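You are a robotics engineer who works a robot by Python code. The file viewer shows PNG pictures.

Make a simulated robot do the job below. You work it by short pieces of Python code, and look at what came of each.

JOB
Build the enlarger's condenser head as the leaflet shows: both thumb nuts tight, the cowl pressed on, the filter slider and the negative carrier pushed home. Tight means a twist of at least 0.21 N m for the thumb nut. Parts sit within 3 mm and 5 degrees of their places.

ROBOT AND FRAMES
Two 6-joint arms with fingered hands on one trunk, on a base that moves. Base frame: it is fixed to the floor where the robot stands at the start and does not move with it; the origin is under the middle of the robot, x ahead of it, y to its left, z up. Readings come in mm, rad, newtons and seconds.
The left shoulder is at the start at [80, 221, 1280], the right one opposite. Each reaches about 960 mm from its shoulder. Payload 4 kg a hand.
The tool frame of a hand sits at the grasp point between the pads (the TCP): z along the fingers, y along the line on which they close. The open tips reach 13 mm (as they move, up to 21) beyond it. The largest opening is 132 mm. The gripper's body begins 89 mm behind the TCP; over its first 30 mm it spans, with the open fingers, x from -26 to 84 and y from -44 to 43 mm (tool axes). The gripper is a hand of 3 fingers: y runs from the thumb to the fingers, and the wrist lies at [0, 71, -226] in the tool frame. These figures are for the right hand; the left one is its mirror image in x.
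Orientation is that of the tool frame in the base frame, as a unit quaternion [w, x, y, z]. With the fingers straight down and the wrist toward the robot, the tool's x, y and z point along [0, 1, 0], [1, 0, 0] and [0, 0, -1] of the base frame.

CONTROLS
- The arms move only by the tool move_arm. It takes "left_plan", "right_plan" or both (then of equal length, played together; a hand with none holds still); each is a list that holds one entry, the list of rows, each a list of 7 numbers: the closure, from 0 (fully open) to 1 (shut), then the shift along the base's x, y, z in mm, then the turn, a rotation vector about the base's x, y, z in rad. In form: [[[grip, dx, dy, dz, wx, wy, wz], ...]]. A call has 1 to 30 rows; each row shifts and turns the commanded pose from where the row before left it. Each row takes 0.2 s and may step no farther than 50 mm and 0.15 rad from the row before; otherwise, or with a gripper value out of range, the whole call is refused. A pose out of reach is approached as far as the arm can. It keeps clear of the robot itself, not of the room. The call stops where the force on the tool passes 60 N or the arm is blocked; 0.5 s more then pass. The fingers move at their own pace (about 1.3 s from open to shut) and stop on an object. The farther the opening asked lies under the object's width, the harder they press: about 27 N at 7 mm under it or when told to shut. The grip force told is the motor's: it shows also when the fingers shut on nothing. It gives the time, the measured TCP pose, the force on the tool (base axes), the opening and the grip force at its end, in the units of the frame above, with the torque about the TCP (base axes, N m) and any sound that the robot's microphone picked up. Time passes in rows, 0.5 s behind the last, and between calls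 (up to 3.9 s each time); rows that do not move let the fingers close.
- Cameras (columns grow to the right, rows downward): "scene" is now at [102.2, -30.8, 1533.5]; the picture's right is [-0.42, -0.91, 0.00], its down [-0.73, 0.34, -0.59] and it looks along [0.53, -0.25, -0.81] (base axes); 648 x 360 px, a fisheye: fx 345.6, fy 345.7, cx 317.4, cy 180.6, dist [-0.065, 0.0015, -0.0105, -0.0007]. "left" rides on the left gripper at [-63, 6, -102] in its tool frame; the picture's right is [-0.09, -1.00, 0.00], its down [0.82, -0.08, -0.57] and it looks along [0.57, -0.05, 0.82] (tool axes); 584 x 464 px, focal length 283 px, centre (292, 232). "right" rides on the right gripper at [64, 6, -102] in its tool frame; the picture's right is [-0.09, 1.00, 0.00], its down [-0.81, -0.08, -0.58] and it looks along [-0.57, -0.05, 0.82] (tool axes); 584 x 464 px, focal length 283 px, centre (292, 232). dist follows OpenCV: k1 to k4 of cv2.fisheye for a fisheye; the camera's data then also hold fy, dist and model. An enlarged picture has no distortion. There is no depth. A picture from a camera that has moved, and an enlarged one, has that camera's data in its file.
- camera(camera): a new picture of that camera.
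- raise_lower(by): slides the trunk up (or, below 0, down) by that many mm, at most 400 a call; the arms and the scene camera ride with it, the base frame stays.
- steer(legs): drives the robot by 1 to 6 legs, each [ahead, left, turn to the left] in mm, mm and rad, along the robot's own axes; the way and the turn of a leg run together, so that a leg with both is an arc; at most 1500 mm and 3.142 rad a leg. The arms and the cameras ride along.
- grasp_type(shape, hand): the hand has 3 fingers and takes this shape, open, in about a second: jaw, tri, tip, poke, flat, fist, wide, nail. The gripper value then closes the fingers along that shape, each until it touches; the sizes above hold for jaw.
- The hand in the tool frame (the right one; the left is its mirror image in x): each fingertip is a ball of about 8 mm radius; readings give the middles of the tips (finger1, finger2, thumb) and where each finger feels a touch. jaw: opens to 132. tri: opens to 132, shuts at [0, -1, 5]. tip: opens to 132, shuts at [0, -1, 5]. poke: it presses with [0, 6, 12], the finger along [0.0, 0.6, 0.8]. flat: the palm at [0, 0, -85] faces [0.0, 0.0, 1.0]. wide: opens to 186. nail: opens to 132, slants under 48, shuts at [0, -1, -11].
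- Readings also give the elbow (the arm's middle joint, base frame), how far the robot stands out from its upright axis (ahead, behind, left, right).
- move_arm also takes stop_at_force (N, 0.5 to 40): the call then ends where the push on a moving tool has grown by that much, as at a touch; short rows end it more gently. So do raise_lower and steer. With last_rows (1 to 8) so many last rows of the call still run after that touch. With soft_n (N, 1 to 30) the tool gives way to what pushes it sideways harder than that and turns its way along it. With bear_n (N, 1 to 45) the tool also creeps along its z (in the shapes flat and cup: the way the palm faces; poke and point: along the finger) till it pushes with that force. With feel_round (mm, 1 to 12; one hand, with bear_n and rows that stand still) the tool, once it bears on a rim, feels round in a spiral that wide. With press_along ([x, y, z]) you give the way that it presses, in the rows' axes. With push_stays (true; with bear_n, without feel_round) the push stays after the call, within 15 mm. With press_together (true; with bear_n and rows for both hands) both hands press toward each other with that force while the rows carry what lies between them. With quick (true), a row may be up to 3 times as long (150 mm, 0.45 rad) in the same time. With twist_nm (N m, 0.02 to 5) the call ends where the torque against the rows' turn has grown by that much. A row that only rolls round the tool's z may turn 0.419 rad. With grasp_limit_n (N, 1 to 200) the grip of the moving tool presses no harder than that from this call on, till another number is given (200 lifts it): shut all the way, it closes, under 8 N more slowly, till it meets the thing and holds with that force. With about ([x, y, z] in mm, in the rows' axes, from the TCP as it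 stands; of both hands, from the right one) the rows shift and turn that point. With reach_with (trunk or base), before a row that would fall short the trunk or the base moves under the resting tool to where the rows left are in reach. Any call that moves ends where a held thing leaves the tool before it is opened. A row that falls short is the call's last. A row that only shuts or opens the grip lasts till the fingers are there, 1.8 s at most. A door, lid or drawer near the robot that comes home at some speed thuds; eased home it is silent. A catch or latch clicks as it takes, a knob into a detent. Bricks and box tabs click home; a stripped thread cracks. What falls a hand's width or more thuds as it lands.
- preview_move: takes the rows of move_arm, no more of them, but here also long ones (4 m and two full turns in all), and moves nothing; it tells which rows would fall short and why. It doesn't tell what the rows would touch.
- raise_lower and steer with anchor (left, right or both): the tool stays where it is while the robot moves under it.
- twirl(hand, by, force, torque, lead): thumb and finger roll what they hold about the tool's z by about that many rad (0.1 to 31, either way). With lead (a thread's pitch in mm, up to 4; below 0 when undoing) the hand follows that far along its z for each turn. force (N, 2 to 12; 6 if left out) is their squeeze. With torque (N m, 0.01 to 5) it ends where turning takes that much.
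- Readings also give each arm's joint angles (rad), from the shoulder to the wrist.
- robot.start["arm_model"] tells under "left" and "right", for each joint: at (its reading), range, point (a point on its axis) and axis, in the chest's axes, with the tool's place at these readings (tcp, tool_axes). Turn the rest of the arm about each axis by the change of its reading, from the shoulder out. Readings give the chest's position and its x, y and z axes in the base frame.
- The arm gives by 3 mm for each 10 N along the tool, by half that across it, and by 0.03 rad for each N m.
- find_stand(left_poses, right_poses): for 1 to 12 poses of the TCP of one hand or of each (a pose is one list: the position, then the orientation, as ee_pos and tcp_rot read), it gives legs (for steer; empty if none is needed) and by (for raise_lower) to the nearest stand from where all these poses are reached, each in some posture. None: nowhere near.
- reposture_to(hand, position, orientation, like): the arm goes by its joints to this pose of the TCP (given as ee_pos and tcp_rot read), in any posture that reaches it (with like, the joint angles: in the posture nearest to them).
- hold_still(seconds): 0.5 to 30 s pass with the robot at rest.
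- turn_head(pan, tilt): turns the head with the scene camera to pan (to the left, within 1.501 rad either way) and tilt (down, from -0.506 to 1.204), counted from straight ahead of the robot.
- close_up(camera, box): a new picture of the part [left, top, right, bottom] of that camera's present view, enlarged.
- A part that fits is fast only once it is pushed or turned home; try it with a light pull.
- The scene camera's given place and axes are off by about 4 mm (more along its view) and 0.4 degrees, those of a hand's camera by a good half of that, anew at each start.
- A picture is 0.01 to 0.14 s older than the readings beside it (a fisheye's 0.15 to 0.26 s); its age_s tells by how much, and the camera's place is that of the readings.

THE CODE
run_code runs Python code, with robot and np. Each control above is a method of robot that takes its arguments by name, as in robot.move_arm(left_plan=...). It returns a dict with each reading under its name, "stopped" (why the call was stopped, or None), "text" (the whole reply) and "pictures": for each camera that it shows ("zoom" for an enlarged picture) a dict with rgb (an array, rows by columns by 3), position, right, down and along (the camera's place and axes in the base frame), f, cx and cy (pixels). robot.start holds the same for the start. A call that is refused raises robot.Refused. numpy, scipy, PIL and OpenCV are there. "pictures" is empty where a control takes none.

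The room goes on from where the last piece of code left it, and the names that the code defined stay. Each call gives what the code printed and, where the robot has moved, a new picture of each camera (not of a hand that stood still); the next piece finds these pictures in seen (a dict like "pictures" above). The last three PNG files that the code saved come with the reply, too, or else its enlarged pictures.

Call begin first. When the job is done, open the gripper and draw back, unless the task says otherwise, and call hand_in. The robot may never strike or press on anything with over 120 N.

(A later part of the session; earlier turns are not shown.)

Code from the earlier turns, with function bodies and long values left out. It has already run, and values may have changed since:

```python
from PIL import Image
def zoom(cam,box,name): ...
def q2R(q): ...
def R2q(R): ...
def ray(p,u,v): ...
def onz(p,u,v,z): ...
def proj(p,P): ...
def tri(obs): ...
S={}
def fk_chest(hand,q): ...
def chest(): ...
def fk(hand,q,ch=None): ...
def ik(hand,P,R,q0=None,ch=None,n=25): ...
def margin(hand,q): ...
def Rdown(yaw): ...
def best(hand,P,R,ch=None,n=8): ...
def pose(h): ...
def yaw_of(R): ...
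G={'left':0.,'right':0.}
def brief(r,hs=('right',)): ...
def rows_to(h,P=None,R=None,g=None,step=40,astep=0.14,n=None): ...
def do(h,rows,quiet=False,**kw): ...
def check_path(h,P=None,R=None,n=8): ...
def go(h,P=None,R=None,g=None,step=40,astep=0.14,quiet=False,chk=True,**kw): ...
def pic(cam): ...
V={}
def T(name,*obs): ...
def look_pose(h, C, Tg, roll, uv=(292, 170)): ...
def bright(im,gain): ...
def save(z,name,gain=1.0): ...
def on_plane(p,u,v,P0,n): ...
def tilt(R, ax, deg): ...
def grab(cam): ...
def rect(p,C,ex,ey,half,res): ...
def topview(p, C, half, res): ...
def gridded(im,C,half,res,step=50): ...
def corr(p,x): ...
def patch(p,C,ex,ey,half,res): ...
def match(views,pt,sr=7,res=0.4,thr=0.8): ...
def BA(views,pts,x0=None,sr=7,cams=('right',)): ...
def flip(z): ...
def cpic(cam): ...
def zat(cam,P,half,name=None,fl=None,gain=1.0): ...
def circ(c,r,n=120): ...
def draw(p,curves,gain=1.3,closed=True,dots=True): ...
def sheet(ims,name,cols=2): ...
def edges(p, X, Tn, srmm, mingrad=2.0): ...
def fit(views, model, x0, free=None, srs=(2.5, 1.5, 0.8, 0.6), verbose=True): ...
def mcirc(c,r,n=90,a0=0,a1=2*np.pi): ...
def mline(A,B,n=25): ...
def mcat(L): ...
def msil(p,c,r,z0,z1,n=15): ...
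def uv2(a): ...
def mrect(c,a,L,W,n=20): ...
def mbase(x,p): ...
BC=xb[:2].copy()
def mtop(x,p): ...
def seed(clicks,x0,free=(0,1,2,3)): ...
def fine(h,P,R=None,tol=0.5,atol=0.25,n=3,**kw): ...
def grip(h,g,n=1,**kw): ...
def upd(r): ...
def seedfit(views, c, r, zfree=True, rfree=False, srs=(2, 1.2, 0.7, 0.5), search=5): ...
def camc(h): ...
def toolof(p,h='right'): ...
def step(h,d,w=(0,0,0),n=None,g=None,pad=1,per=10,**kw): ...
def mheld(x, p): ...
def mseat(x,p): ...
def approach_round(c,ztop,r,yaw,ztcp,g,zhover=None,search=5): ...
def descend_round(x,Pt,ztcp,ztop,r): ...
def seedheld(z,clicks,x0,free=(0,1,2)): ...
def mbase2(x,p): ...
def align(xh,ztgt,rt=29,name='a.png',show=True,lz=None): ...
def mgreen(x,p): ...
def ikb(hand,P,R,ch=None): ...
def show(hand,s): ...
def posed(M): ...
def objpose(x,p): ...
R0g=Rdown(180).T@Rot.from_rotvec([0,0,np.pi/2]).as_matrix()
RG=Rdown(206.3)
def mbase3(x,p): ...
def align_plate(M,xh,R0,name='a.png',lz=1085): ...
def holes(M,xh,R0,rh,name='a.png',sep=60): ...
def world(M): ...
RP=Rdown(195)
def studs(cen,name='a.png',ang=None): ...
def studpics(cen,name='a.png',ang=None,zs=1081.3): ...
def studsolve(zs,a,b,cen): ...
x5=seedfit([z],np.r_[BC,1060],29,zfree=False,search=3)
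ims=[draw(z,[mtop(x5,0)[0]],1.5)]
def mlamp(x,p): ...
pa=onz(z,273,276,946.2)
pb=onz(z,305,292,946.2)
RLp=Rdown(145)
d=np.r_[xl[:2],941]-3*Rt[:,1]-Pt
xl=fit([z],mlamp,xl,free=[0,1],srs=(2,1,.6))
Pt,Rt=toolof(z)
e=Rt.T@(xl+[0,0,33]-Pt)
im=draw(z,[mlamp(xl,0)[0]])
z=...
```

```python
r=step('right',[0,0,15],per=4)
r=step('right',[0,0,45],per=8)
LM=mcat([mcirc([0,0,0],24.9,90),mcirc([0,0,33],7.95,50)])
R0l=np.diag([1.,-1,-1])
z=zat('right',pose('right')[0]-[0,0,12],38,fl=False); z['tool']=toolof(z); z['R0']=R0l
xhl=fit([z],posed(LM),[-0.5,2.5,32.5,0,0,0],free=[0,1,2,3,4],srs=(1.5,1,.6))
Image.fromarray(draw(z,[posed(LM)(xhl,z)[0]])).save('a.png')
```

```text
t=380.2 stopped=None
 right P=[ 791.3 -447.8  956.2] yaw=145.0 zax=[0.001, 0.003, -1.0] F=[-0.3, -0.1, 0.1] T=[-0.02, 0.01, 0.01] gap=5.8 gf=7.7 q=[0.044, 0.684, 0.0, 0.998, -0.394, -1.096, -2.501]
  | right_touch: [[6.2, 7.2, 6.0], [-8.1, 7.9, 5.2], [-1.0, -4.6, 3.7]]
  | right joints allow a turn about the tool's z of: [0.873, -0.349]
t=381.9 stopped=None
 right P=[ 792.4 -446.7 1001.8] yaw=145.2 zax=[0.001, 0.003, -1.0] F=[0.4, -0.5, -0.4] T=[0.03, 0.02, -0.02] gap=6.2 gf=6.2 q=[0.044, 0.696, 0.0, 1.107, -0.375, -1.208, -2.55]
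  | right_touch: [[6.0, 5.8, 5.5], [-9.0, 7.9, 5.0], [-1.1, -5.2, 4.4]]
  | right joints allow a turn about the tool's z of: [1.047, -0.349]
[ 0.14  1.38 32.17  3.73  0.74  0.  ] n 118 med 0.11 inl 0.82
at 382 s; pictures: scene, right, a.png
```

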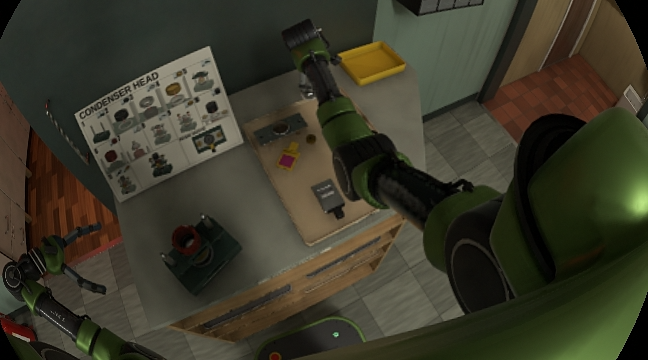

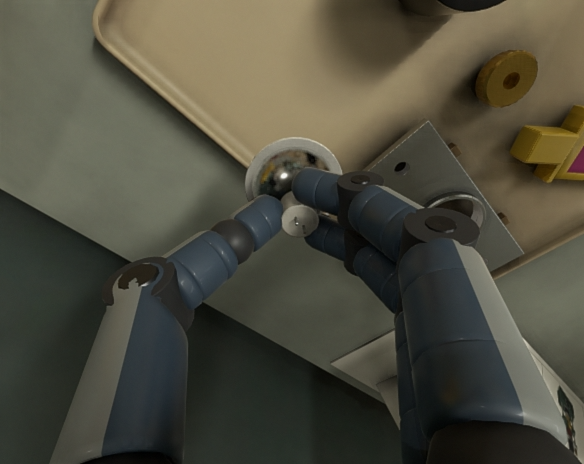

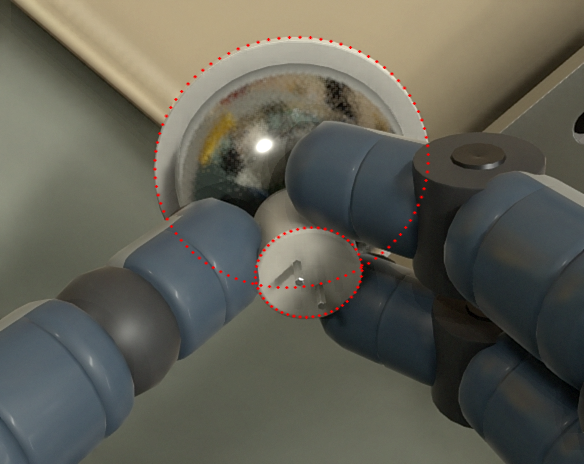

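```python
r=go('right',[680,-400,1040],Rdown(145),step=20,quiet=True)
r=upd(robot.raise_lower(by=100,anchor='left'))
r=go('right',[550,-230,1140],Rdown(160),step=20,quiet=True)
RP=Rdown(171.3)
print(check_path('right',np.r_[BC,1140],RP))
r=go('right',np.r_[BC,1140],RP,step=20); upd(robot.hold_still(seconds=0.5))
def lampfit():
    global xhl
    upd(robot.hold_still(seconds=0.5))
    z=zat('right',pose('right')[0]-[0,0,12],38,fl=False); z['tool']=toolof(z); z['R0']=R0l
    xhl=fit([z],posed(LM),xhl,free=[0,1,2,3,4],srs=(1.5,1,.6)); C,Q=objpose(xhl,z); print('lamp',C,'up',Q[:,2].round(3).tolist())
    return z,C,Q
z,C,Q=lampfit()
z2=zat('left',C,45)
sheet([draw(z,[posed(LM)(xhl,z)[0]]),draw(z2,[posed(LM)(xhl,z)[0]])],'a.png')
```

```text
(True, np.float64(0.23099277100131954), array([-0.95,  0.3 ,  0.  ,  1.88, -0.63, -1.78, -2.3 ]))
t=391.4 stopped=None
 right P=[ 449.5  -23.3 1140.2] yaw=171.0 zax=[-0.001, -0.008, -1.0] F=[1.4, -0.5, -0.1] T=[-0.05, -0.01, 0.0] gap=5.6 gf=7.0 q=[-0.96, 0.304, 0.0, 1.881, -0.637, -1.787, -2.297]
  | right_touch: [[5.6, 6.8, 4.8], [-8.3, 7.7, 4.6], [-0.3, -4.9, 3.5]]
  | right joints allow a turn about the tool's z of: [0.349, -0.698]
[ 0.42  1.54 31.76  2.81  1.02  0.  ] n 111 med 0.09 inl 0.87
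lamp [ 448.6   -23.92 1108.95] up [-0.045, 0.033, 0.998]
at 392 s; pictures: scene, right, a.png
```

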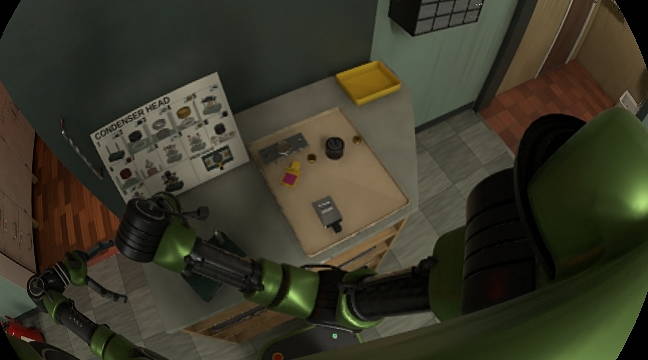

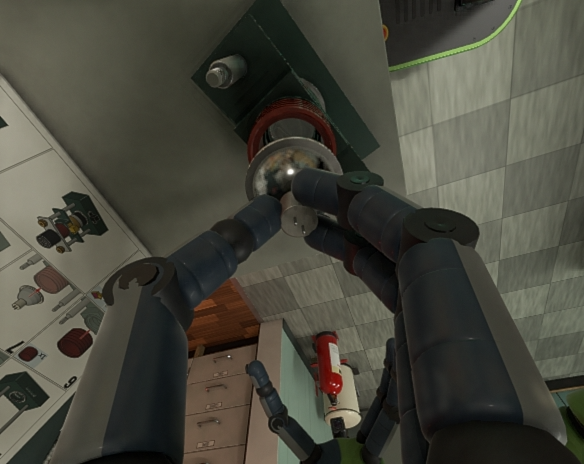

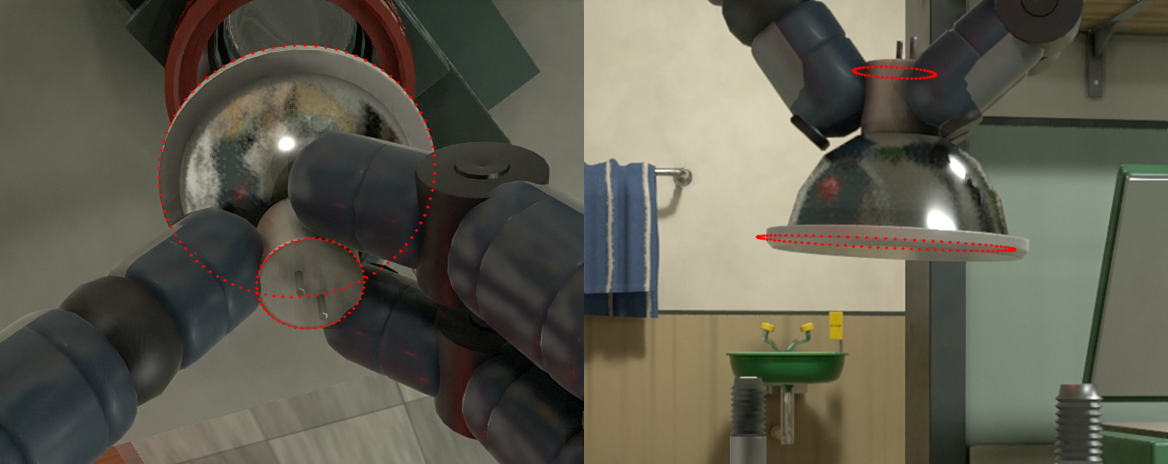

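```python
w=np.cross(Q[:,2],[0,0,1.])*0.9; Pt,Rt=z['tool']
r=step('right',[0,0,0],w,n=3,about=(C-Pt).tolist(),quiet=True)
z,C,Q=lampfit()
xt=fit([z],lambda x,p: mcirc(x[:3],29,60,np.radians(171+90-75),np.radians(171+90+75)),np.r_[BC,1060],free=[0,1],srs=(1.5,1,.6)); im0=draw(z,[circ(xt,29)])
print('diff',xt[:2]-C[:2])
r=step('right',np.r_[xt[:2],1071]-C,per=5,stop_at_force=2.5)
z,C,Q=lampfit()
zz=zat('right',np.r_[BC,1065],38,fl=False)
xt=fit([zz],lambda x,p: mcirc(x[:3],29,60,np.radians(171+90-80),np.radians(171+90+80)),np.r_[C[:2],1060],free=[0,1],srs=(1.5,1,.6)); print('diff',xt[:2]-C[:2])
z2=zat('left',np.r_[BC,1068],36); zz['tool']=z['tool']; zz['R0']=R0l
sheet([im0,draw(zz,[posed(LM)(xhl,z)[0],circ(xt,29)]),bright(z2['rgb'],1.3)],'a.png',3)
```

```text
[ 0.48  1.53 31.64  2.72  1.08  0.  ] n 109 med 0.07 inl 0.85
lamp [ 448.41  -23.03 1109.05] up [-0.004, 0.003, 1.0]
[ 449.65  -23.22 1060.  ] n 23 med 0.07 inl 1.0
diff [ 1.24 -0.18]
t=396.1 stopped=None
 right P=[ 452.1  -25.3 1102.4] yaw=171.4 zax=[-0.045, 0.022, -0.999] F=[-0.5, 0.3, 0.7] T=[-0.01, 0.02, -0.01] gap=5.5 gf=7.4 q=[-0.929, 0.264, 0.0, 1.826, -0.564, -1.703, -2.244]
  | right_touch: [[5.6, 6.9, 4.7], [-8.4, 8.3, 4.8], [-0.6, -5.6, 3.4]]
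  | right joints allow a turn about the tool's z of: [0.524, -0.698]
[-0.29  1.33 31.83  3.16 -0.5   0.  ] n 106 med 0.06 inl 0.88
lamp [ 449.25  -22.77 1070.83] up [-0.015, -0.022, 1.0]
[ 448.88  -24.05 1060.  ] n 60 med 0.1 inl 0.95
diff [-0.37 -1.29]
at 397 s; pictures: scene, right, a.png
```

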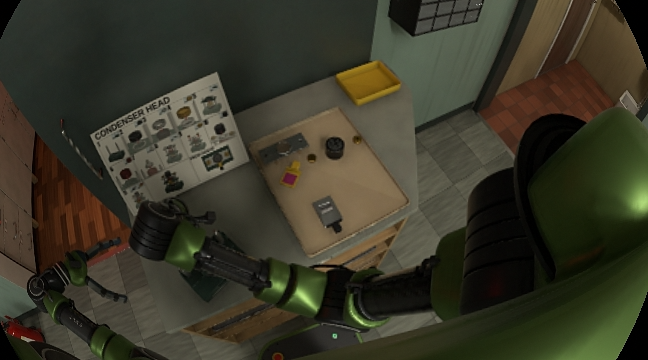

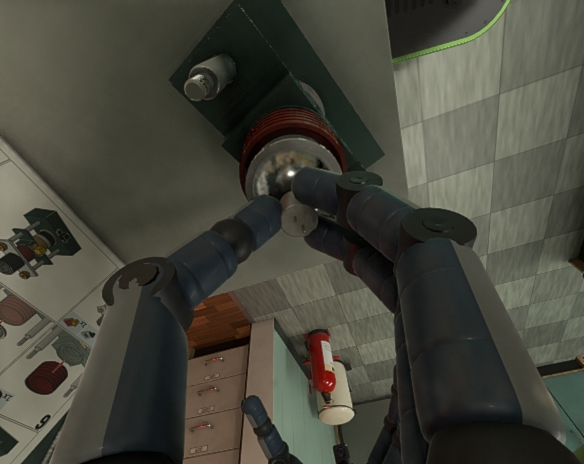

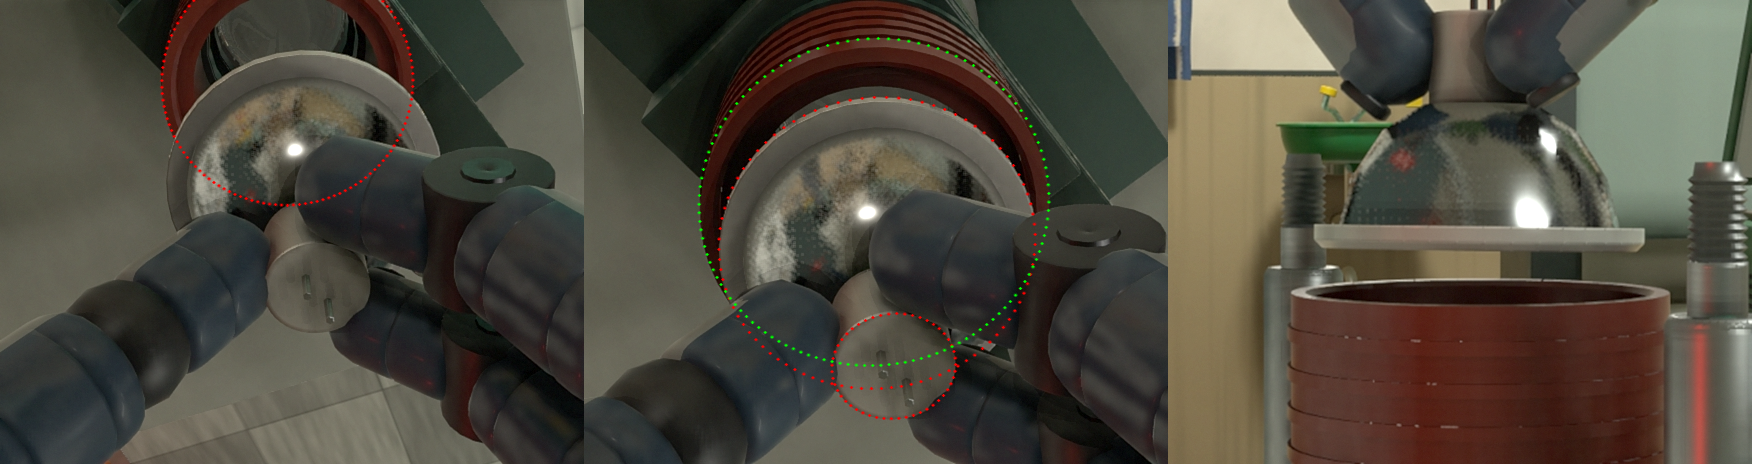

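```python
r=step('right',[-0.1,-1.0,-3],per=1.5,stop_at_force=2.5,quiet=True,pad=0)
r=step('right',[0,0,-9],per=1.0,stop_at_force=2.5)
z,C,Q=lampfit()
zz=zat('right',np.r_[BC,1065],38,fl=False)
z2=zat('left',np.r_[BC,1068],36)
sheet([bright(zz['rgb'],1.5),bright(z2['rgb'],1.3)],'a.png')
```

```text
t=400.2 stopped=stopped in row 10 (right hand): the force on the tool changed by as much as was asked; the commanded pose now lies on the row's line, as far along as the tool got
 right P=[ 452.8  -24.7 1093.2] yaw=171.4 zax=[-0.042, 0.024, -0.999] F=[0.5, 0.1, 0.5] T=[0.0, -0.03, 0.02] gap=5.1 gf=6.8 q=[-0.927, 0.253, 0.0, 1.81, -0.562, -1.681, -2.231]
  | right_touch: [[6.1, 7.0, 8.2], [-7.4, 8.1, 5.3], [-0.7, -4.8, 5.2]]
  | right joints allow a turn about the tool's z of: [0.524, -0.698]
  | stopped in row 10 (right hand): the force on the tool changed by as much as was asked; the commanded pose now lies on the row's line, as far along as the tool got
[-0.47  1.31 30.97  2.98 -1.58  0.  ] n 105 med 0.1 inl 0.88
lamp [ 448.86  -23.8  1061.41] up [-0.015, -0.041, 0.999]
at 401 s; pictures: scene, right, a.png
```

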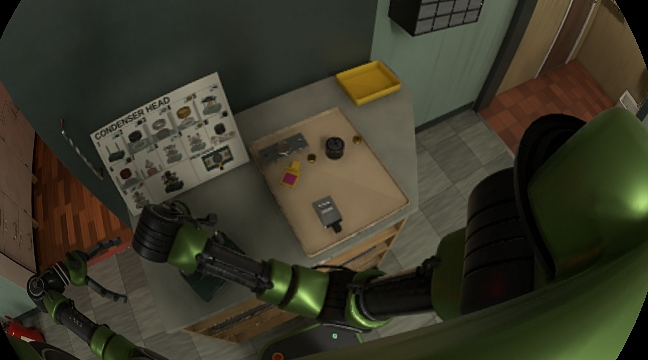

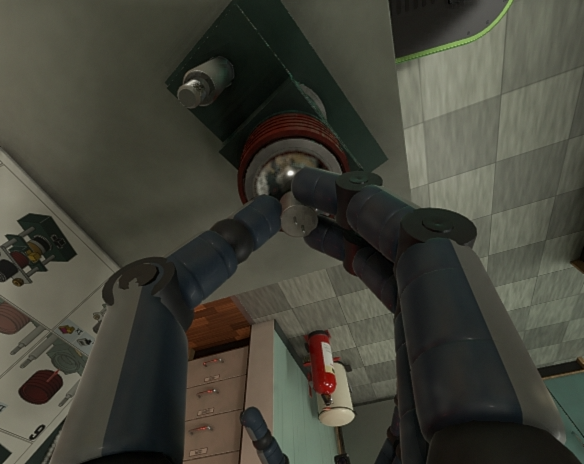

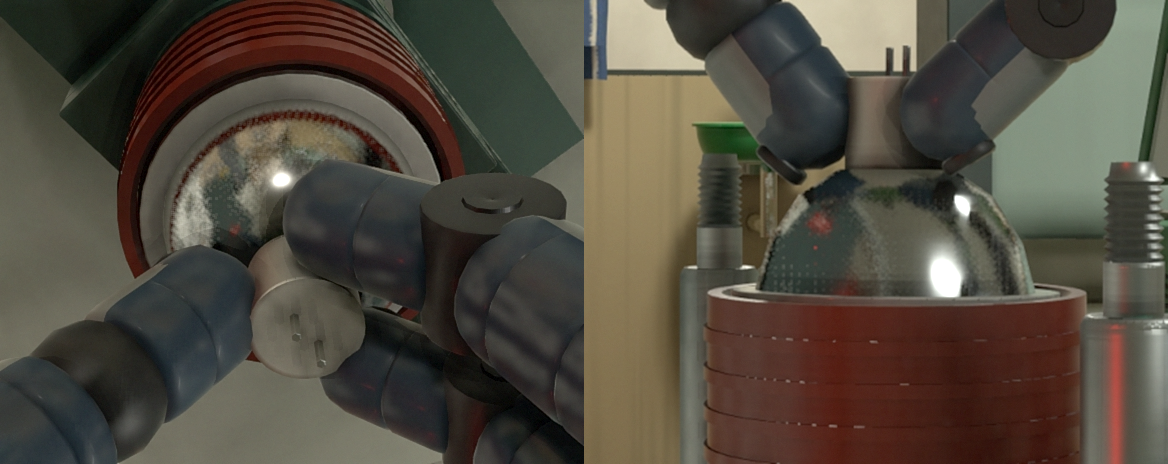

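```python
r=grip('right',0.72,2)
r=step('right',[0,0,45],per=8,stop_at_force=3,quiet=True); upd(robot.hold_still(seconds=0.5))
zz=zat('right',np.r_[BC,1070],40,fl=False); z2=zat('left',np.r_[BC,1068],36)
x6=fit([zz],world(LM),np.r_[BC,1060,0,0,0],free=[0,1,2,4,5],srs=(1.5,1,.6))
sheet([draw(zz,[world(LM)(x6,0)[0]],1.5),bright(z2['rgb'],1.3)],'a.png')
c,Rc=chest(); print(c)
for (rx,ry,zc) in [(45,-159,1450),(45,-159,1550),(45,-300,1550),(45,-400,1550),(45,-400,1500),(20,150,1400),(40,100,1450),(40,130,1450),(40,130,1580)]:
    ch=(np.array([rx,ry,zc]),Rc); print((rx,ry,zc))
    for nm,P,yw in [('top',[735,-328,925],185.3),('top',[735,-328,1020],185.3),('base',np.r_[BC,1120],206.3)]:
        print('   ',nm,show('right',[q for q in ikb('right',P,Rdown(yw),ch) if q[5]<0]))
```

```text
grip 0.72 gap 36.6 gf 0.1 tips [[12.9, 27.5, 5.2], [-11.5, 26.2, 5.0], [-0.3, -28.3, 4.5]] F [0.0, 0.0, -0.3] P [452.5, -24.7, 1093.1] [] None
[ 449.27  -24.43 1062.37    0.      0.43   -0.01] n 138 med 0.03 inl 0.95
[  42.2 -157.1 1547.3]
(45, -159, 1450)
    top []
    top []
    base [('[-0.89  0.36  0.    2.07 -0.27 -1.77 -2.86]', 0.14)]
(45, -159, 1550)
    top []
    top []
    base [('[-0.89  0.2   0.    1.95 -0.27 -1.5  -2.78]', 0.22)]
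(45, -300, 1550)
    top [('[-0.33  0.63  0.    0.69 -0.25 -0.66 -2.76]', 0.25)]
    top [('[-0.33  0.56  0.    1.1  -0.18 -0.98 -2.85]', 0.15)]
    base [('[-1.05  0.49  0.    1.51 -0.37 -1.41 -2.6 ]', 0.4)]
(45, -400, 1550)
    top []
    top [('[-0.49  0.71  0.    0.84 -0.32 -0.91 -2.64]', 0.37)]
    base [('[-1.13  0.75  0.    1.05 -0.43 -1.26 -2.45]', 0.55)]
(45, -400, 1500)
    top [('[-0.49  0.77  0.    0.6  -0.37 -0.74 -2.55]', 0.45)]
    top [('[-0.49  0.7   0.    1.   -0.28 -1.06 -2.69]', 0.31)]
    base [('[-1.13  0.79  0.    1.14 -0.42 -1.37 -2.5 ]', 0.5)]
(20, 150, 1400)
    top [('[ 0.43  0.75  0.    0.93  0.37 -1.08  2.54]', 0.46)]
    top [('[ 0.43  0.79  0.    1.14  0.34 -1.31  2.63]', 0.37)]
    base []
(40, 100, 1450)
    top [('[ 0.37  0.6   0.    1.04  0.34 -1.02  2.59]', 0.41)]
    top [('[ 0.37  0.63  0.    1.27  0.31 -1.27  2.68]', 0.32)]
    base []
(40, 130, 1450)
    top [('[ 0.42  0.65  0.    0.96  0.38 -1.01  2.53]', 0.47)]
    top [('[ 0.42  0.67  0.    1.2   0.34 -1.26  2.63]', 0.37)]
    base [('[-0.14  0.05  0.    2.52  0.22 -1.89  2.96]', 0.04)]
(40, 130, 1580)
    top []
    top [('[ 0.42  0.67  0.    0.83  0.41 -0.9   2.47]', 0.53)]
    base [('[-0.14 -0.21  0.    2.31  0.21 -1.43  2.86]', 0.14)]
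at 405 s; pictures: scene, right, a.png
```

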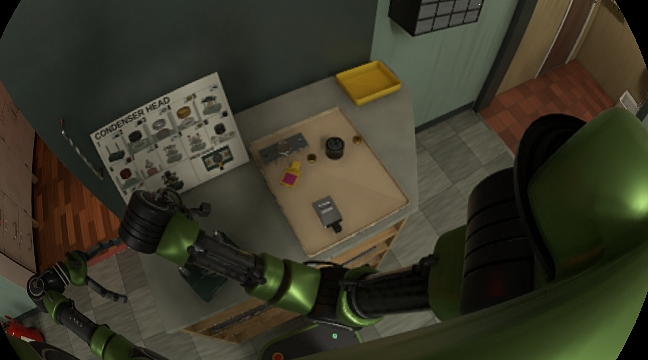

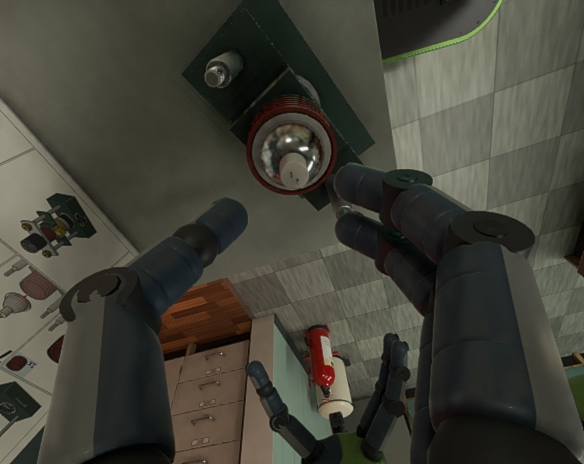

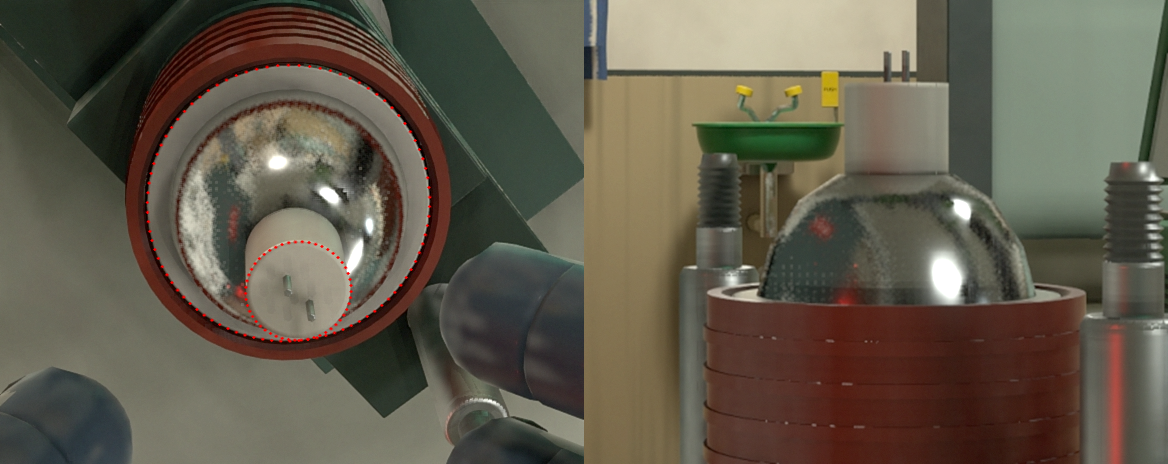

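```python
stands=[(42,-157,1547),(45,-320,1520)]
res_=[]
for az in (85,100,135,150):
  for dist in (330,):
    for roll in (150,180,210,240):
      for uv in ((292,190),(292,260)):
        C=np.r_[BC+dist*uv2(az)[:2],1100]; P,R=look_pose('left',C,np.r_[BC,1050],roll,uv)
        ms=[];q=S['left_joint angles']
        for st in stands:
            s=ik('left',P,R,q0=q,ch=(np.array(st,float),Rc))
            if not s: ms.append(-1);break
            q=s[0]; ms.append(margin('left',q))
        res_.append((min(ms),az,roll,uv,P.round(),np.round(q,2),fk('left',q,(np.array(st,float),Rc))[2][3].round()))
for x in sorted(res_,key=lambda x:-x[0])[:12]: print(x)
```

```text
(np.float64(0.2546776953744758), 135, 180, (292, 190), array([ 301.,  125., 1093.]), array([ 1.58, -0.17,  0.  ,  2.07, -1.95,  1.72, -0.19]), array([ 122., -128., 1144.]))
(np.float64(0.2519433681962), 100, 210, (292, 260), array([ 421.,  190., 1066.]), array([ 1.25,  0.18,  0.  ,  1.56, -1.71,  1.76, -0.89]), array([ 155.,   -1., 1158.]))
(np.float64(0.19213790588491642), 100, 180, (292, 260), array([ 412.,  189., 1064.]), array([ 1.14,  0.25,  0.  ,  1.62, -2.11,  1.81, -0.49]), array([ 176.,   19., 1166.]))
(np.float64(0.19204680133859986), 135, 180, (292, 260), array([ 297.,  129., 1064.]), array([ 1.51, -0.22,  0.  ,  2.15, -2.16,  1.65, -0.31]), array([ 118., -146., 1146.]))
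(np.float64(0.1586425322542302), 85, 210, (292, 260), array([ 477.,  190., 1066.]), array([ 1.09,  0.38,  0.  ,  1.28, -1.72,  1.85, -0.99]), array([ 202.,   55., 1186.]))
(np.float64(0.1476741835212163), 150, 150, (292, 190), array([ 270.,   86., 1091.]), array([ 1.64, -0.27,  0.  ,  2.22, -2.27,  1.82,  0.27]), array([ 126., -164., 1149.]))
(np.float64(0.13855981198383893), 85, 180, (292, 260), array([ 468.,  191., 1064.]), array([ 1.  ,  0.43,  0.  ,  1.35, -2.11,  1.87, -0.62]), array([ 226.,   61., 1196.]))
(np.float64(0.13604448918533207), 100, 240, (292, 260), array([ 428.,  190., 1073.]), array([ 1.3 ,  0.19,  0.  ,  1.35, -1.34,  1.87, -1.33]), array([ 151.,    4., 1159.]))
(np.float64(0.13344731263598586), 100, 180, (292, 190), array([ 413.,  183., 1093.]), array([ 1.18,  0.32,  0.  ,  1.49, -1.93,  1.87, -0.35]), array([ 180.,   41., 1175.]))
(np.float64(0.12265124511356018), 135, 150, (292, 190), array([ 305.,  129., 1091.]), array([ 1.45, -0.04,  0.  ,  2.  , -2.25,  1.88,  0.24]), array([ 124.,  -78., 1144.]))
(np.float64(0.12023294039916332), 100, 210, (292, 190), array([ 407.,  183., 1091.]), array([ 1.26,  0.26,  0.  ,  1.42, -1.58,  1.89, -0.76]), array([ 162.,   28., 1168.]))
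(np.float64(0.10889677915907114), 150, 150, (292, 260), array([ 259.,   76., 1066.]), array([ 1.52, -0.29,  0.  ,  2.26, -2.47,  1.83,  0.17]), array([ 118., -169., 1150.]))
at 405 s; pictures: none, as the robot has not moved
```

```python
r=go('right',[470,-60,1160],Rdown(175),step=20,quiet=True)
PL2,RL2=look_pose('left',np.r_[BC+335*uv2(90)[:2],1100],np.r_[BC,1050],207,(292,255))
r=go('left',PL2,RL2,step=20,astep=0.1,quiet=True)
r=upd(robot.steer(legs=[[0,-160,0]],anchor='left')); 
r=upd(robot.raise_lower(by=-25,anchor='both')); brief(r,('right','left')); print(S['robot x, y, heading'],S['chest position'])
r=go('right',[650,-330,1060],Rdown(160),step=25,quiet=True,g=0.42); upd(robot.hold_still(seconds=0.5))
V['T1']=zat('right',[735,-328,922],75,fl=True)
V['F2']=zat('right',[650,-320,915],45,fl=True)
r=go('right',[735,-328,1020],Rdown(183),step=25); upd(robot.hold_still(seconds=0.5))
V['T2']=zat('right',[735,-328,922],85,fl=True)
V['F3']=zat('right',[650,-320,915],45,fl=True)
sheet([bright(V[k]['rgb'],1.4) for k in('T1','T2','F2','F3')],'a.png')
```

```text
t=413.3 stopped=None
 right P=[ 471.3 -218.9 1160.6] yaw=174.6 zax=[0.003, 0.003, -1.0] F=[0.4, -0.1, -0.8] T=[0.02, -0.01, 0.01] gap=36.6 gf=0.1 q=[-0.866, 0.319, 0.0, 2.014, -0.576, -1.831, -2.478]
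 left P=[ 458.5  195.2 1068.6] yaw=171.1 zax=[0.288, -0.679, -0.675] F=[-0.3, 0.3, 0.5] T=[-0.01, -0.02, -0.03] gap=132.1 gf=0.0 q=[1.14, 0.325, 0.0, 1.381, -1.74, 1.824, -0.899]
[41.6, -324.3, -0.005] [42.9, -317.5, 1522.1]
t=417.7 stopped=None
 right P=[ 735.5 -328.6 1021.3] yaw=-177.2 zax=[-0.003, -0.0, -1.0] F=[0.1, -1.0, -0.8] T=[-0.02, 0.03, 0.01] gap=76.7 gf=0.0 q=[-0.365, 0.574, 0.0, 1.161, -0.227, -1.072, -2.786]
  | right joints allow a turn about the tool's z of: [1.396, -0.175]
at 418 s; pictures: scene, right, left, a.png
```

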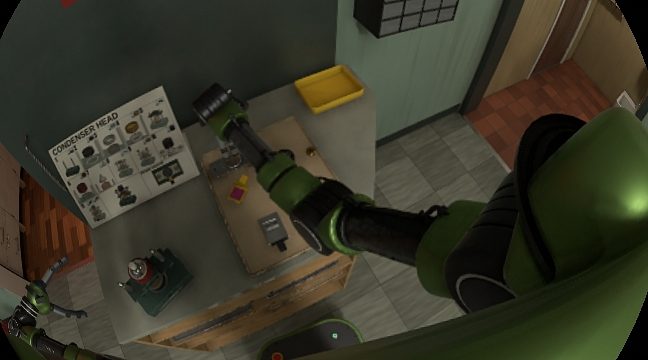

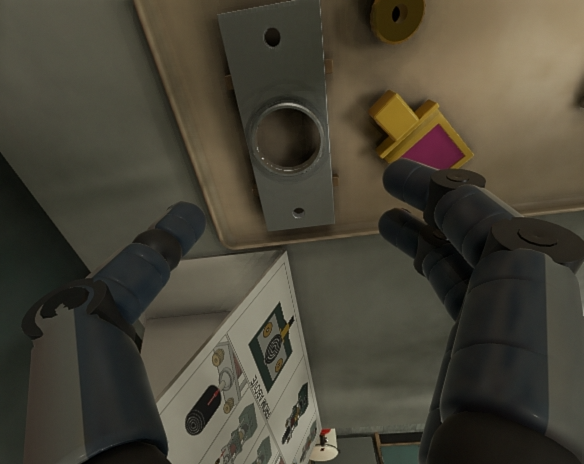

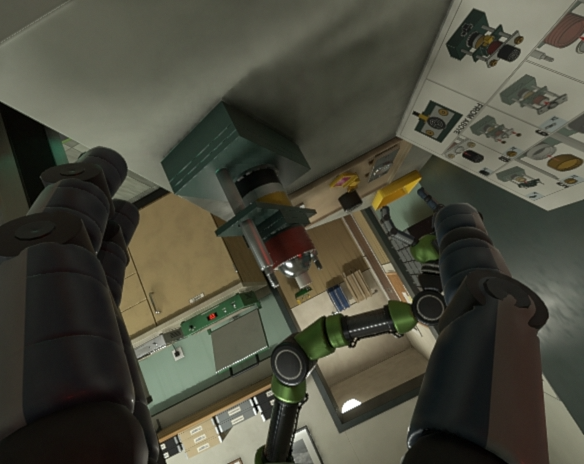

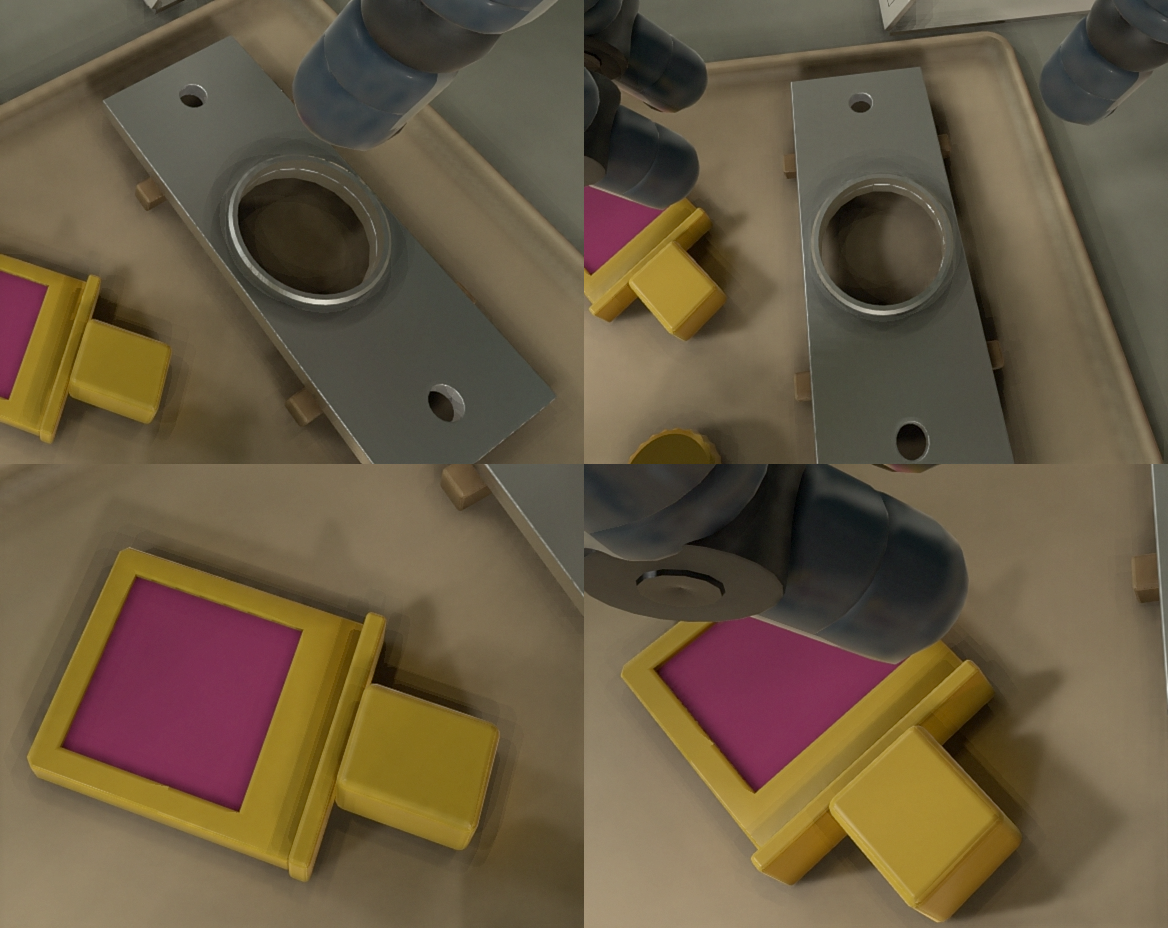

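```python
c1=T('c1',('T1',104,101),('T2',207,83)); c2=T('c2',('T1',229,37),('T2',337,67))
h1=T('h1',('T1',193,96),('T2',277,102)); h2=T('h2',('T1',447,402),('T2',329,441))
T('collar',('T1',309,232),('T2',298,244))
T('handle a',('F2',373,222),('F3',333,264)); T('handle b',('F2',498,262),('F3',410,352));T('handle c',('F2',468,362),('F3',334,440));T('handle d',('F2',339,316),('F3',247,341))
T('win',('F2',62,283),('F3',71,205));T('win',('F2',240,347),('F3',174,329))
def mplate(x,p):
    cx,cy,zw,a,L,W,sep,rh,zc,rc=x; u=uv2(a); c=np.array([cx,cy,zw])
    return mcat([mcirc(c+u*sep/2,rh,30),mcirc(c-u*sep/2,rh,30),mrect(c,a,L,W,30),mcirc([cx,cy,zc],rc)])
cg=(h1+h2)/2
xtp=fit([V['T1'],V['T2'],V['B1']],mplate,[cg[0],cg[1],cg[2],95.3,150,58,120,4.7,cg[2]+6,24],srs=(1.5,1,.6))
sheet([draw(V[k],[mplate(xtp,0)[0]]) for k in('T1','T2','B1')],'a.png',3)
```

```text
c1 [ 701.88 -260.62  921.03] [1.08 1.08]
c2 [ 759.56 -253.17  918.03] [0.82 0.82]
h1 [ 731.88 -271.98  920.95] [0.88 0.88]
h2 [ 742.73 -391.49  924.12] [0.68 0.68]
collar [ 737.08 -333.5   924.87] [0.89 0.89]
handle a [ 662.85 -328.9   923.34] [0.76 0.76]
handle b [ 679.51 -345.75  926.67] [0.74 0.74]
handle c [ 667.25 -357.82  921.91] [0.94 0.94]
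handle d [ 649.86 -341.35  922.87] [0.93 0.93]
win [ 606.23 -311.62  913.7 ] [0.62 0.62]
win [ 632.17 -336.36  913.59] [0.66 0.66]
[ 736.85 -331.66  923.44   95.45  148.77   57.09  119.52    4.64  930.34   24.13] n 606 med 0.22 inl 0.65
at 418 s; pictures: a.png
```

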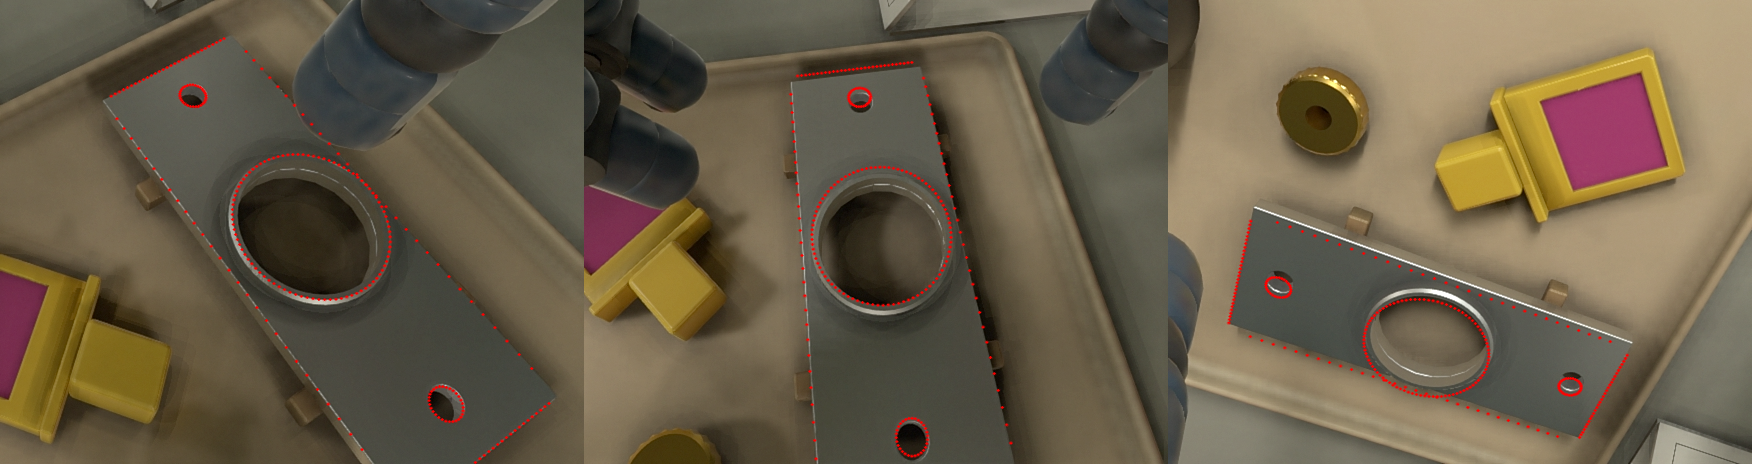

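```python
def mplate0(x,p):
    cx,cy,zw,a,L,W,sep,rh=x; u=uv2(a); c=np.array([cx,cy,zw])
    return mcat([mcirc(c+u*sep/2,rh,30),mcirc(c-u*sep/2,rh,30),mrect(c,a,L,W,30)])
for k in('T1','T2'):
    x=fit([V[k]],mplate0,[737.2,-331.7,921,95.4,150,58,120,4.7],free=[0,1,2,3,7],srs=(2,1.5,1,.6))
r=go('right',[737.2,-331.7,960],Rdown(185.4),step=12,stop_at_force=4,g=0.45); upd(robot.hold_still(seconds=0.5))
z=cpic('right'); V['T3']=z
xtp=fit([z],mplate0,x,free=[0,1,2,3,7],srs=(2,1.5,1,.6))
xtp2=fit([z],mplate0,xtp,free=[0,1,2,3,4,5,7],srs=(1,.6))
zz=zat('right',xtp[:3],40,fl=False); V['T4']=zz
xc=fit([zz],mtop,np.r_[xtp[:2],xtp[2]+5,24],free=[2,3],srs=(1.5,1,.6))
sheet([draw(z,[mplate0(xtp,0)[0]],1.5),draw(zz,[mplate0(xtp,0)[0],mtop(xc,0)[0]],1.5)],'a.png')
```

```text
[ 737.41 -331.37  922.02   95.51  150.     58.    120.      4.66] n 162 med 0.05 inl 0.8
[ 737.07 -332.54  919.93   95.29  150.     58.    120.      4.55] n 148 med 0.06 inl 0.96
t=421.1 stopped=None
 right P=[ 737.4 -330.7  960.1] yaw=-174.6 zax=[-0.007, -0.005, -1.0] F=[0.2, -0.3, 0.5] T=[0.0, -0.02, 0.0] gap=73.2 gf=0.0 q=[-0.356, 0.592, 0.0, 0.956, -0.22, -0.883, -2.796]
  | right joints allow a turn about the tool's z of: [1.047, 0.0]
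[ 737.63 -331.13  922.41   95.34  150.     58.    120.      4.42] n 153 med 0.11 inl 0.75
[ 737.68 -331.15  921.76   95.34  151.4    58.26  120.      4.33] n 150 med 0.09 inl 0.83
[ 737.63 -331.13  926.63   23.64] n 80 med 0.14 inl 0.76
at 422 s; pictures: scene, right, a.png
```

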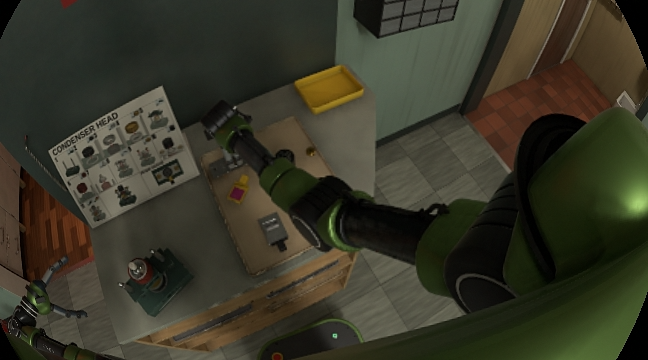

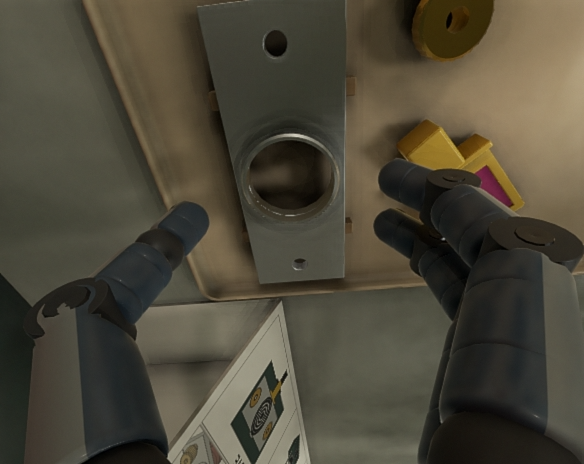

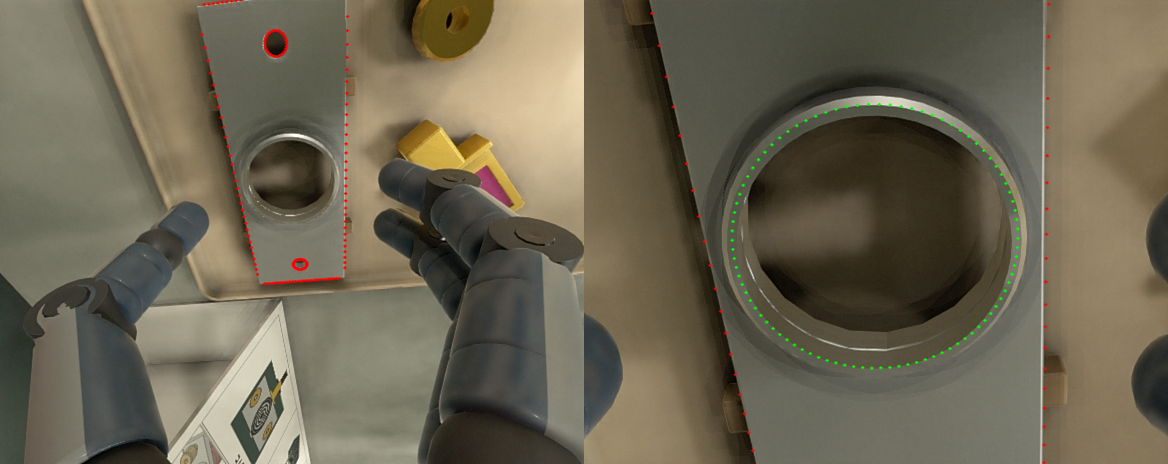

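```python
xtp=xtp2.copy(); Pt,Rt=toolof(V['T3'])
d=np.r_[xtp[:2],xtp[2]-2.5+4.6]-Pt-np.r_[0.5*Rt[:2,1],0]; dw=np.radians((xtp[3]+90-yaw_of(Rt)+180)%360-180); print(d,dw)
r=step('right',[d[0],d[1],-12],[0,0,dw],per=4,stop_at_force=3,quiet=True,pad=0)
r=step('right',[0,0,d[2]+12],per=3,stop_at_force=3)
z=cpic('right'); x=fit([z],mplate0,xtp,free=[0,1,2,3],srs=(2,1,.6)); Pt,Rt=toolof(z); print(Rt.T@(x[:3]-Pt),yaw_of(Rt))
Image.fromarray(draw(z,[mplate0(x,0)[0]],1.5)).save('a.png')
```

```text
[  0.85  -1.25 -36.91] 0.0029717207335491404
t=425.1 stopped=None
 right P=[ 738.6 -332.   922.3] yaw=-174.6 zax=[-0.007, -0.005, -1.0] F=[-0.4, 0.0, -0.2] T=[0.0, -0.02, 0.0] gap=73.2 gf=0.0 q=[-0.354, 0.623, 0.0, 0.791, -0.248, -0.752, -2.756]
  | right joints allow a turn about the tool's z of: [0.698, 0.0]
[ 736.56 -330.4   920.48   95.39  151.4    58.26  120.      4.33] n 150 med 0.06 inl 0.92
[-0.2   0.18  1.64] -174.73746751887958
at 425 s; pictures: scene, right, a.png
```

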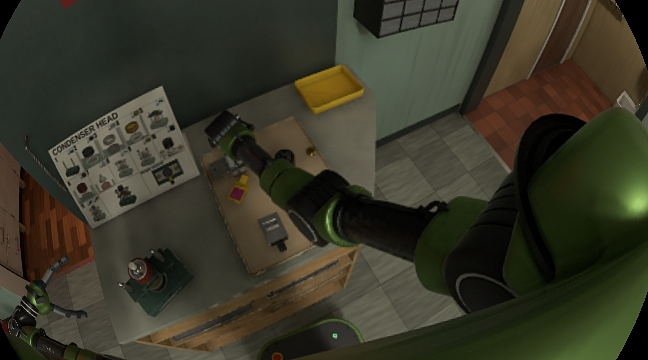

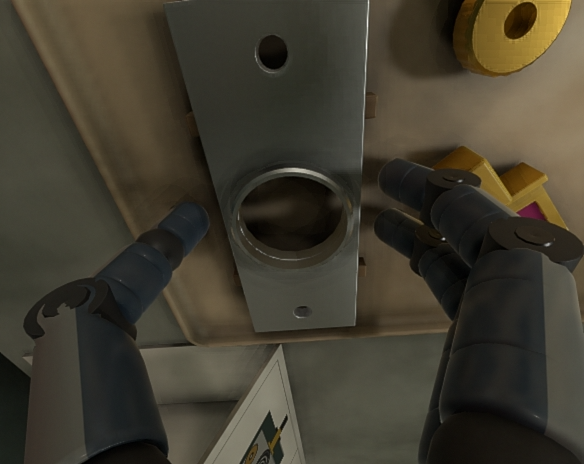

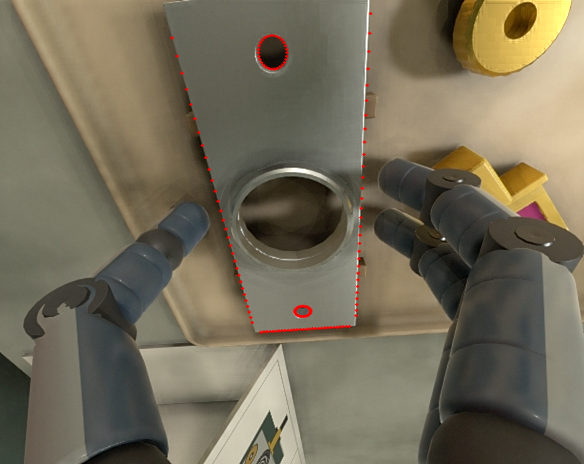

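```python
r=grip('right',0.8,2,grasp_limit_n=14)
r=step('right',[0,0,12],per=4)
r=step('right',[0,0,40],per=8,quiet=True)
TM=mplate0([0,0,0,0,151.5,58.2,120,4.5],0)
z=cpic('right'); z['tool']=toolof(z); z['R0']=R0g
xht=fit([z],posed(TM),[-0.2,1,1.7,0,0,0],srs=(2,1,.6))
Image.fromarray(draw(z,[posed(TM)(xht,z)[0]],1.5)).save('a.png')
```

```text
grip 0.8 gap 52.8 gf 14.1 tips [[11.9, 34.5, 5.5], [-11.8, 35.8, 4.9], [0.6, -34.4, 4.0]] F [0.6, 0.4, 0.3] P [738.6, -331.9, 922.0] ['right_touch: [[12.0, 29.2, 5.1], [-11.2, 29.6, 5.0], [0.1, -28.8, 3.8]]'] None
t=427.4 stopped=None
 right P=[ 737.5 -332.3  934. ] yaw=-174.6 zax=[-0.007, -0.005, -1.0] F=[-0.3, 0.4, -0.6] T=[-0.01, 0.01, 0.01] gap=52.7 gf=14.0 q=[-0.354, 0.609, 0.0, 0.852, -0.236, -0.796, -2.773]
  | right_touch: [[12.4, 28.9, 4.9], [-11.8, 29.0, 4.0], [-0.3, -29.4, 3.9]]
  | right joints allow a turn about the tool's z of: [0.873, 0.0]
[ 0.18  0.27  1.4   0.82  0.24 -0.15] n 132 med 0.14 inl 0.8
at 429 s; pictures: scene, right, a.png
```

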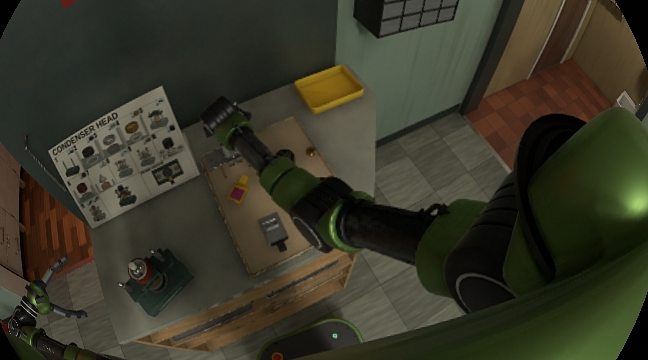

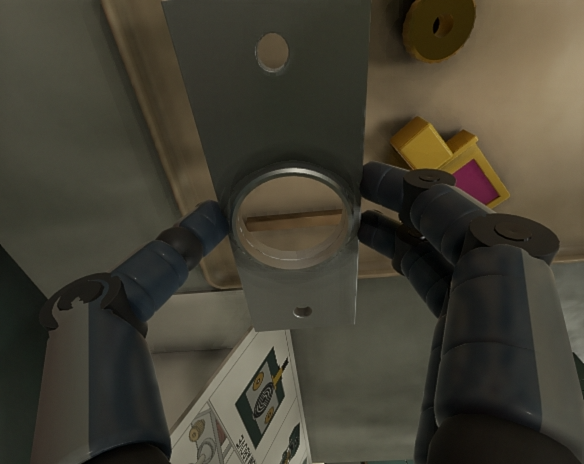

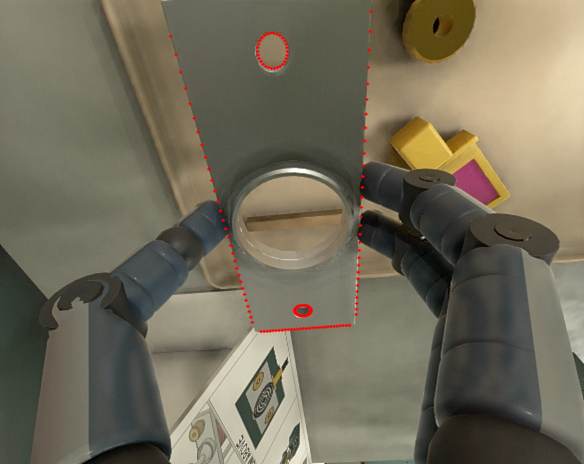

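```python
r=go('right',[640,-335,1070],Rdown(180),step=20,quiet=True)
r=go('right',[540,-220,1135],Rdown(190),step=20,quiet=True)
print(check_path('right',np.r_[BC,1135],RG))
r=go('right',np.r_[BC,1130],RG,step=20); upd(robot.hold_still(seconds=0.5))
z=cpic('right'); z['tool']=toolof(z); z['R0']=R0g
xht=fit([z],posed(TM),xht,srs=(1.5,1,.6)); C,Q=objpose(xht,z); print(C,Q[:,2].round(4).tolist(),np.degrees(np.arctan2(Q[1,0],Q[0,0])))
zz=zat('right',np.r_[BC,1090],35,fl=False)
z2=zat('left',np.r_[BC,1095],60)
sheet([draw(z,[posed(TM)(xht,z)[0]],1.5),draw(zz,[circ(np.r_[C[:2],1093],8,30),circ(np.r_[C[:2],1060],25,60)],1.5),bright(z2['rgb'],1.3)],'a.png',3)
```

```text
(True, np.float64(0.3056107145204563), array([-1.07,  0.57,  0.  ,  1.51, -0.38, -1.48, -2.62]))
t=435.7 stopped=None
 right P=[ 450.7  -24.  1131.5] yaw=-153.6 zax=[0.002, 0.003, -1.0] F=[-0.2, -0.5, -0.8] T=[0.04, 0.01, 0.01] gap=52.8 gf=14.3 q=[-1.068, 0.559, 0.0, 1.515, -0.379, -1.47, -2.613]
  | right_touch: [[12.3, 29.3, 5.3], [-11.9, 27.9, 5.4], [0.1, -30.0, 3.2]]
  | right joints allow a turn about the tool's z of: [1.222, -0.349]
[ 0.16 -0.64  2.1   0.84 -0.84 -0.  ] n 138 med 0.12 inl 0.86
[ 450.62  -24.46 1128.87] [-0.0106, -0.027, 0.9996] 116.3264053410779
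at 436 s; pictures: scene, right, a.png
```

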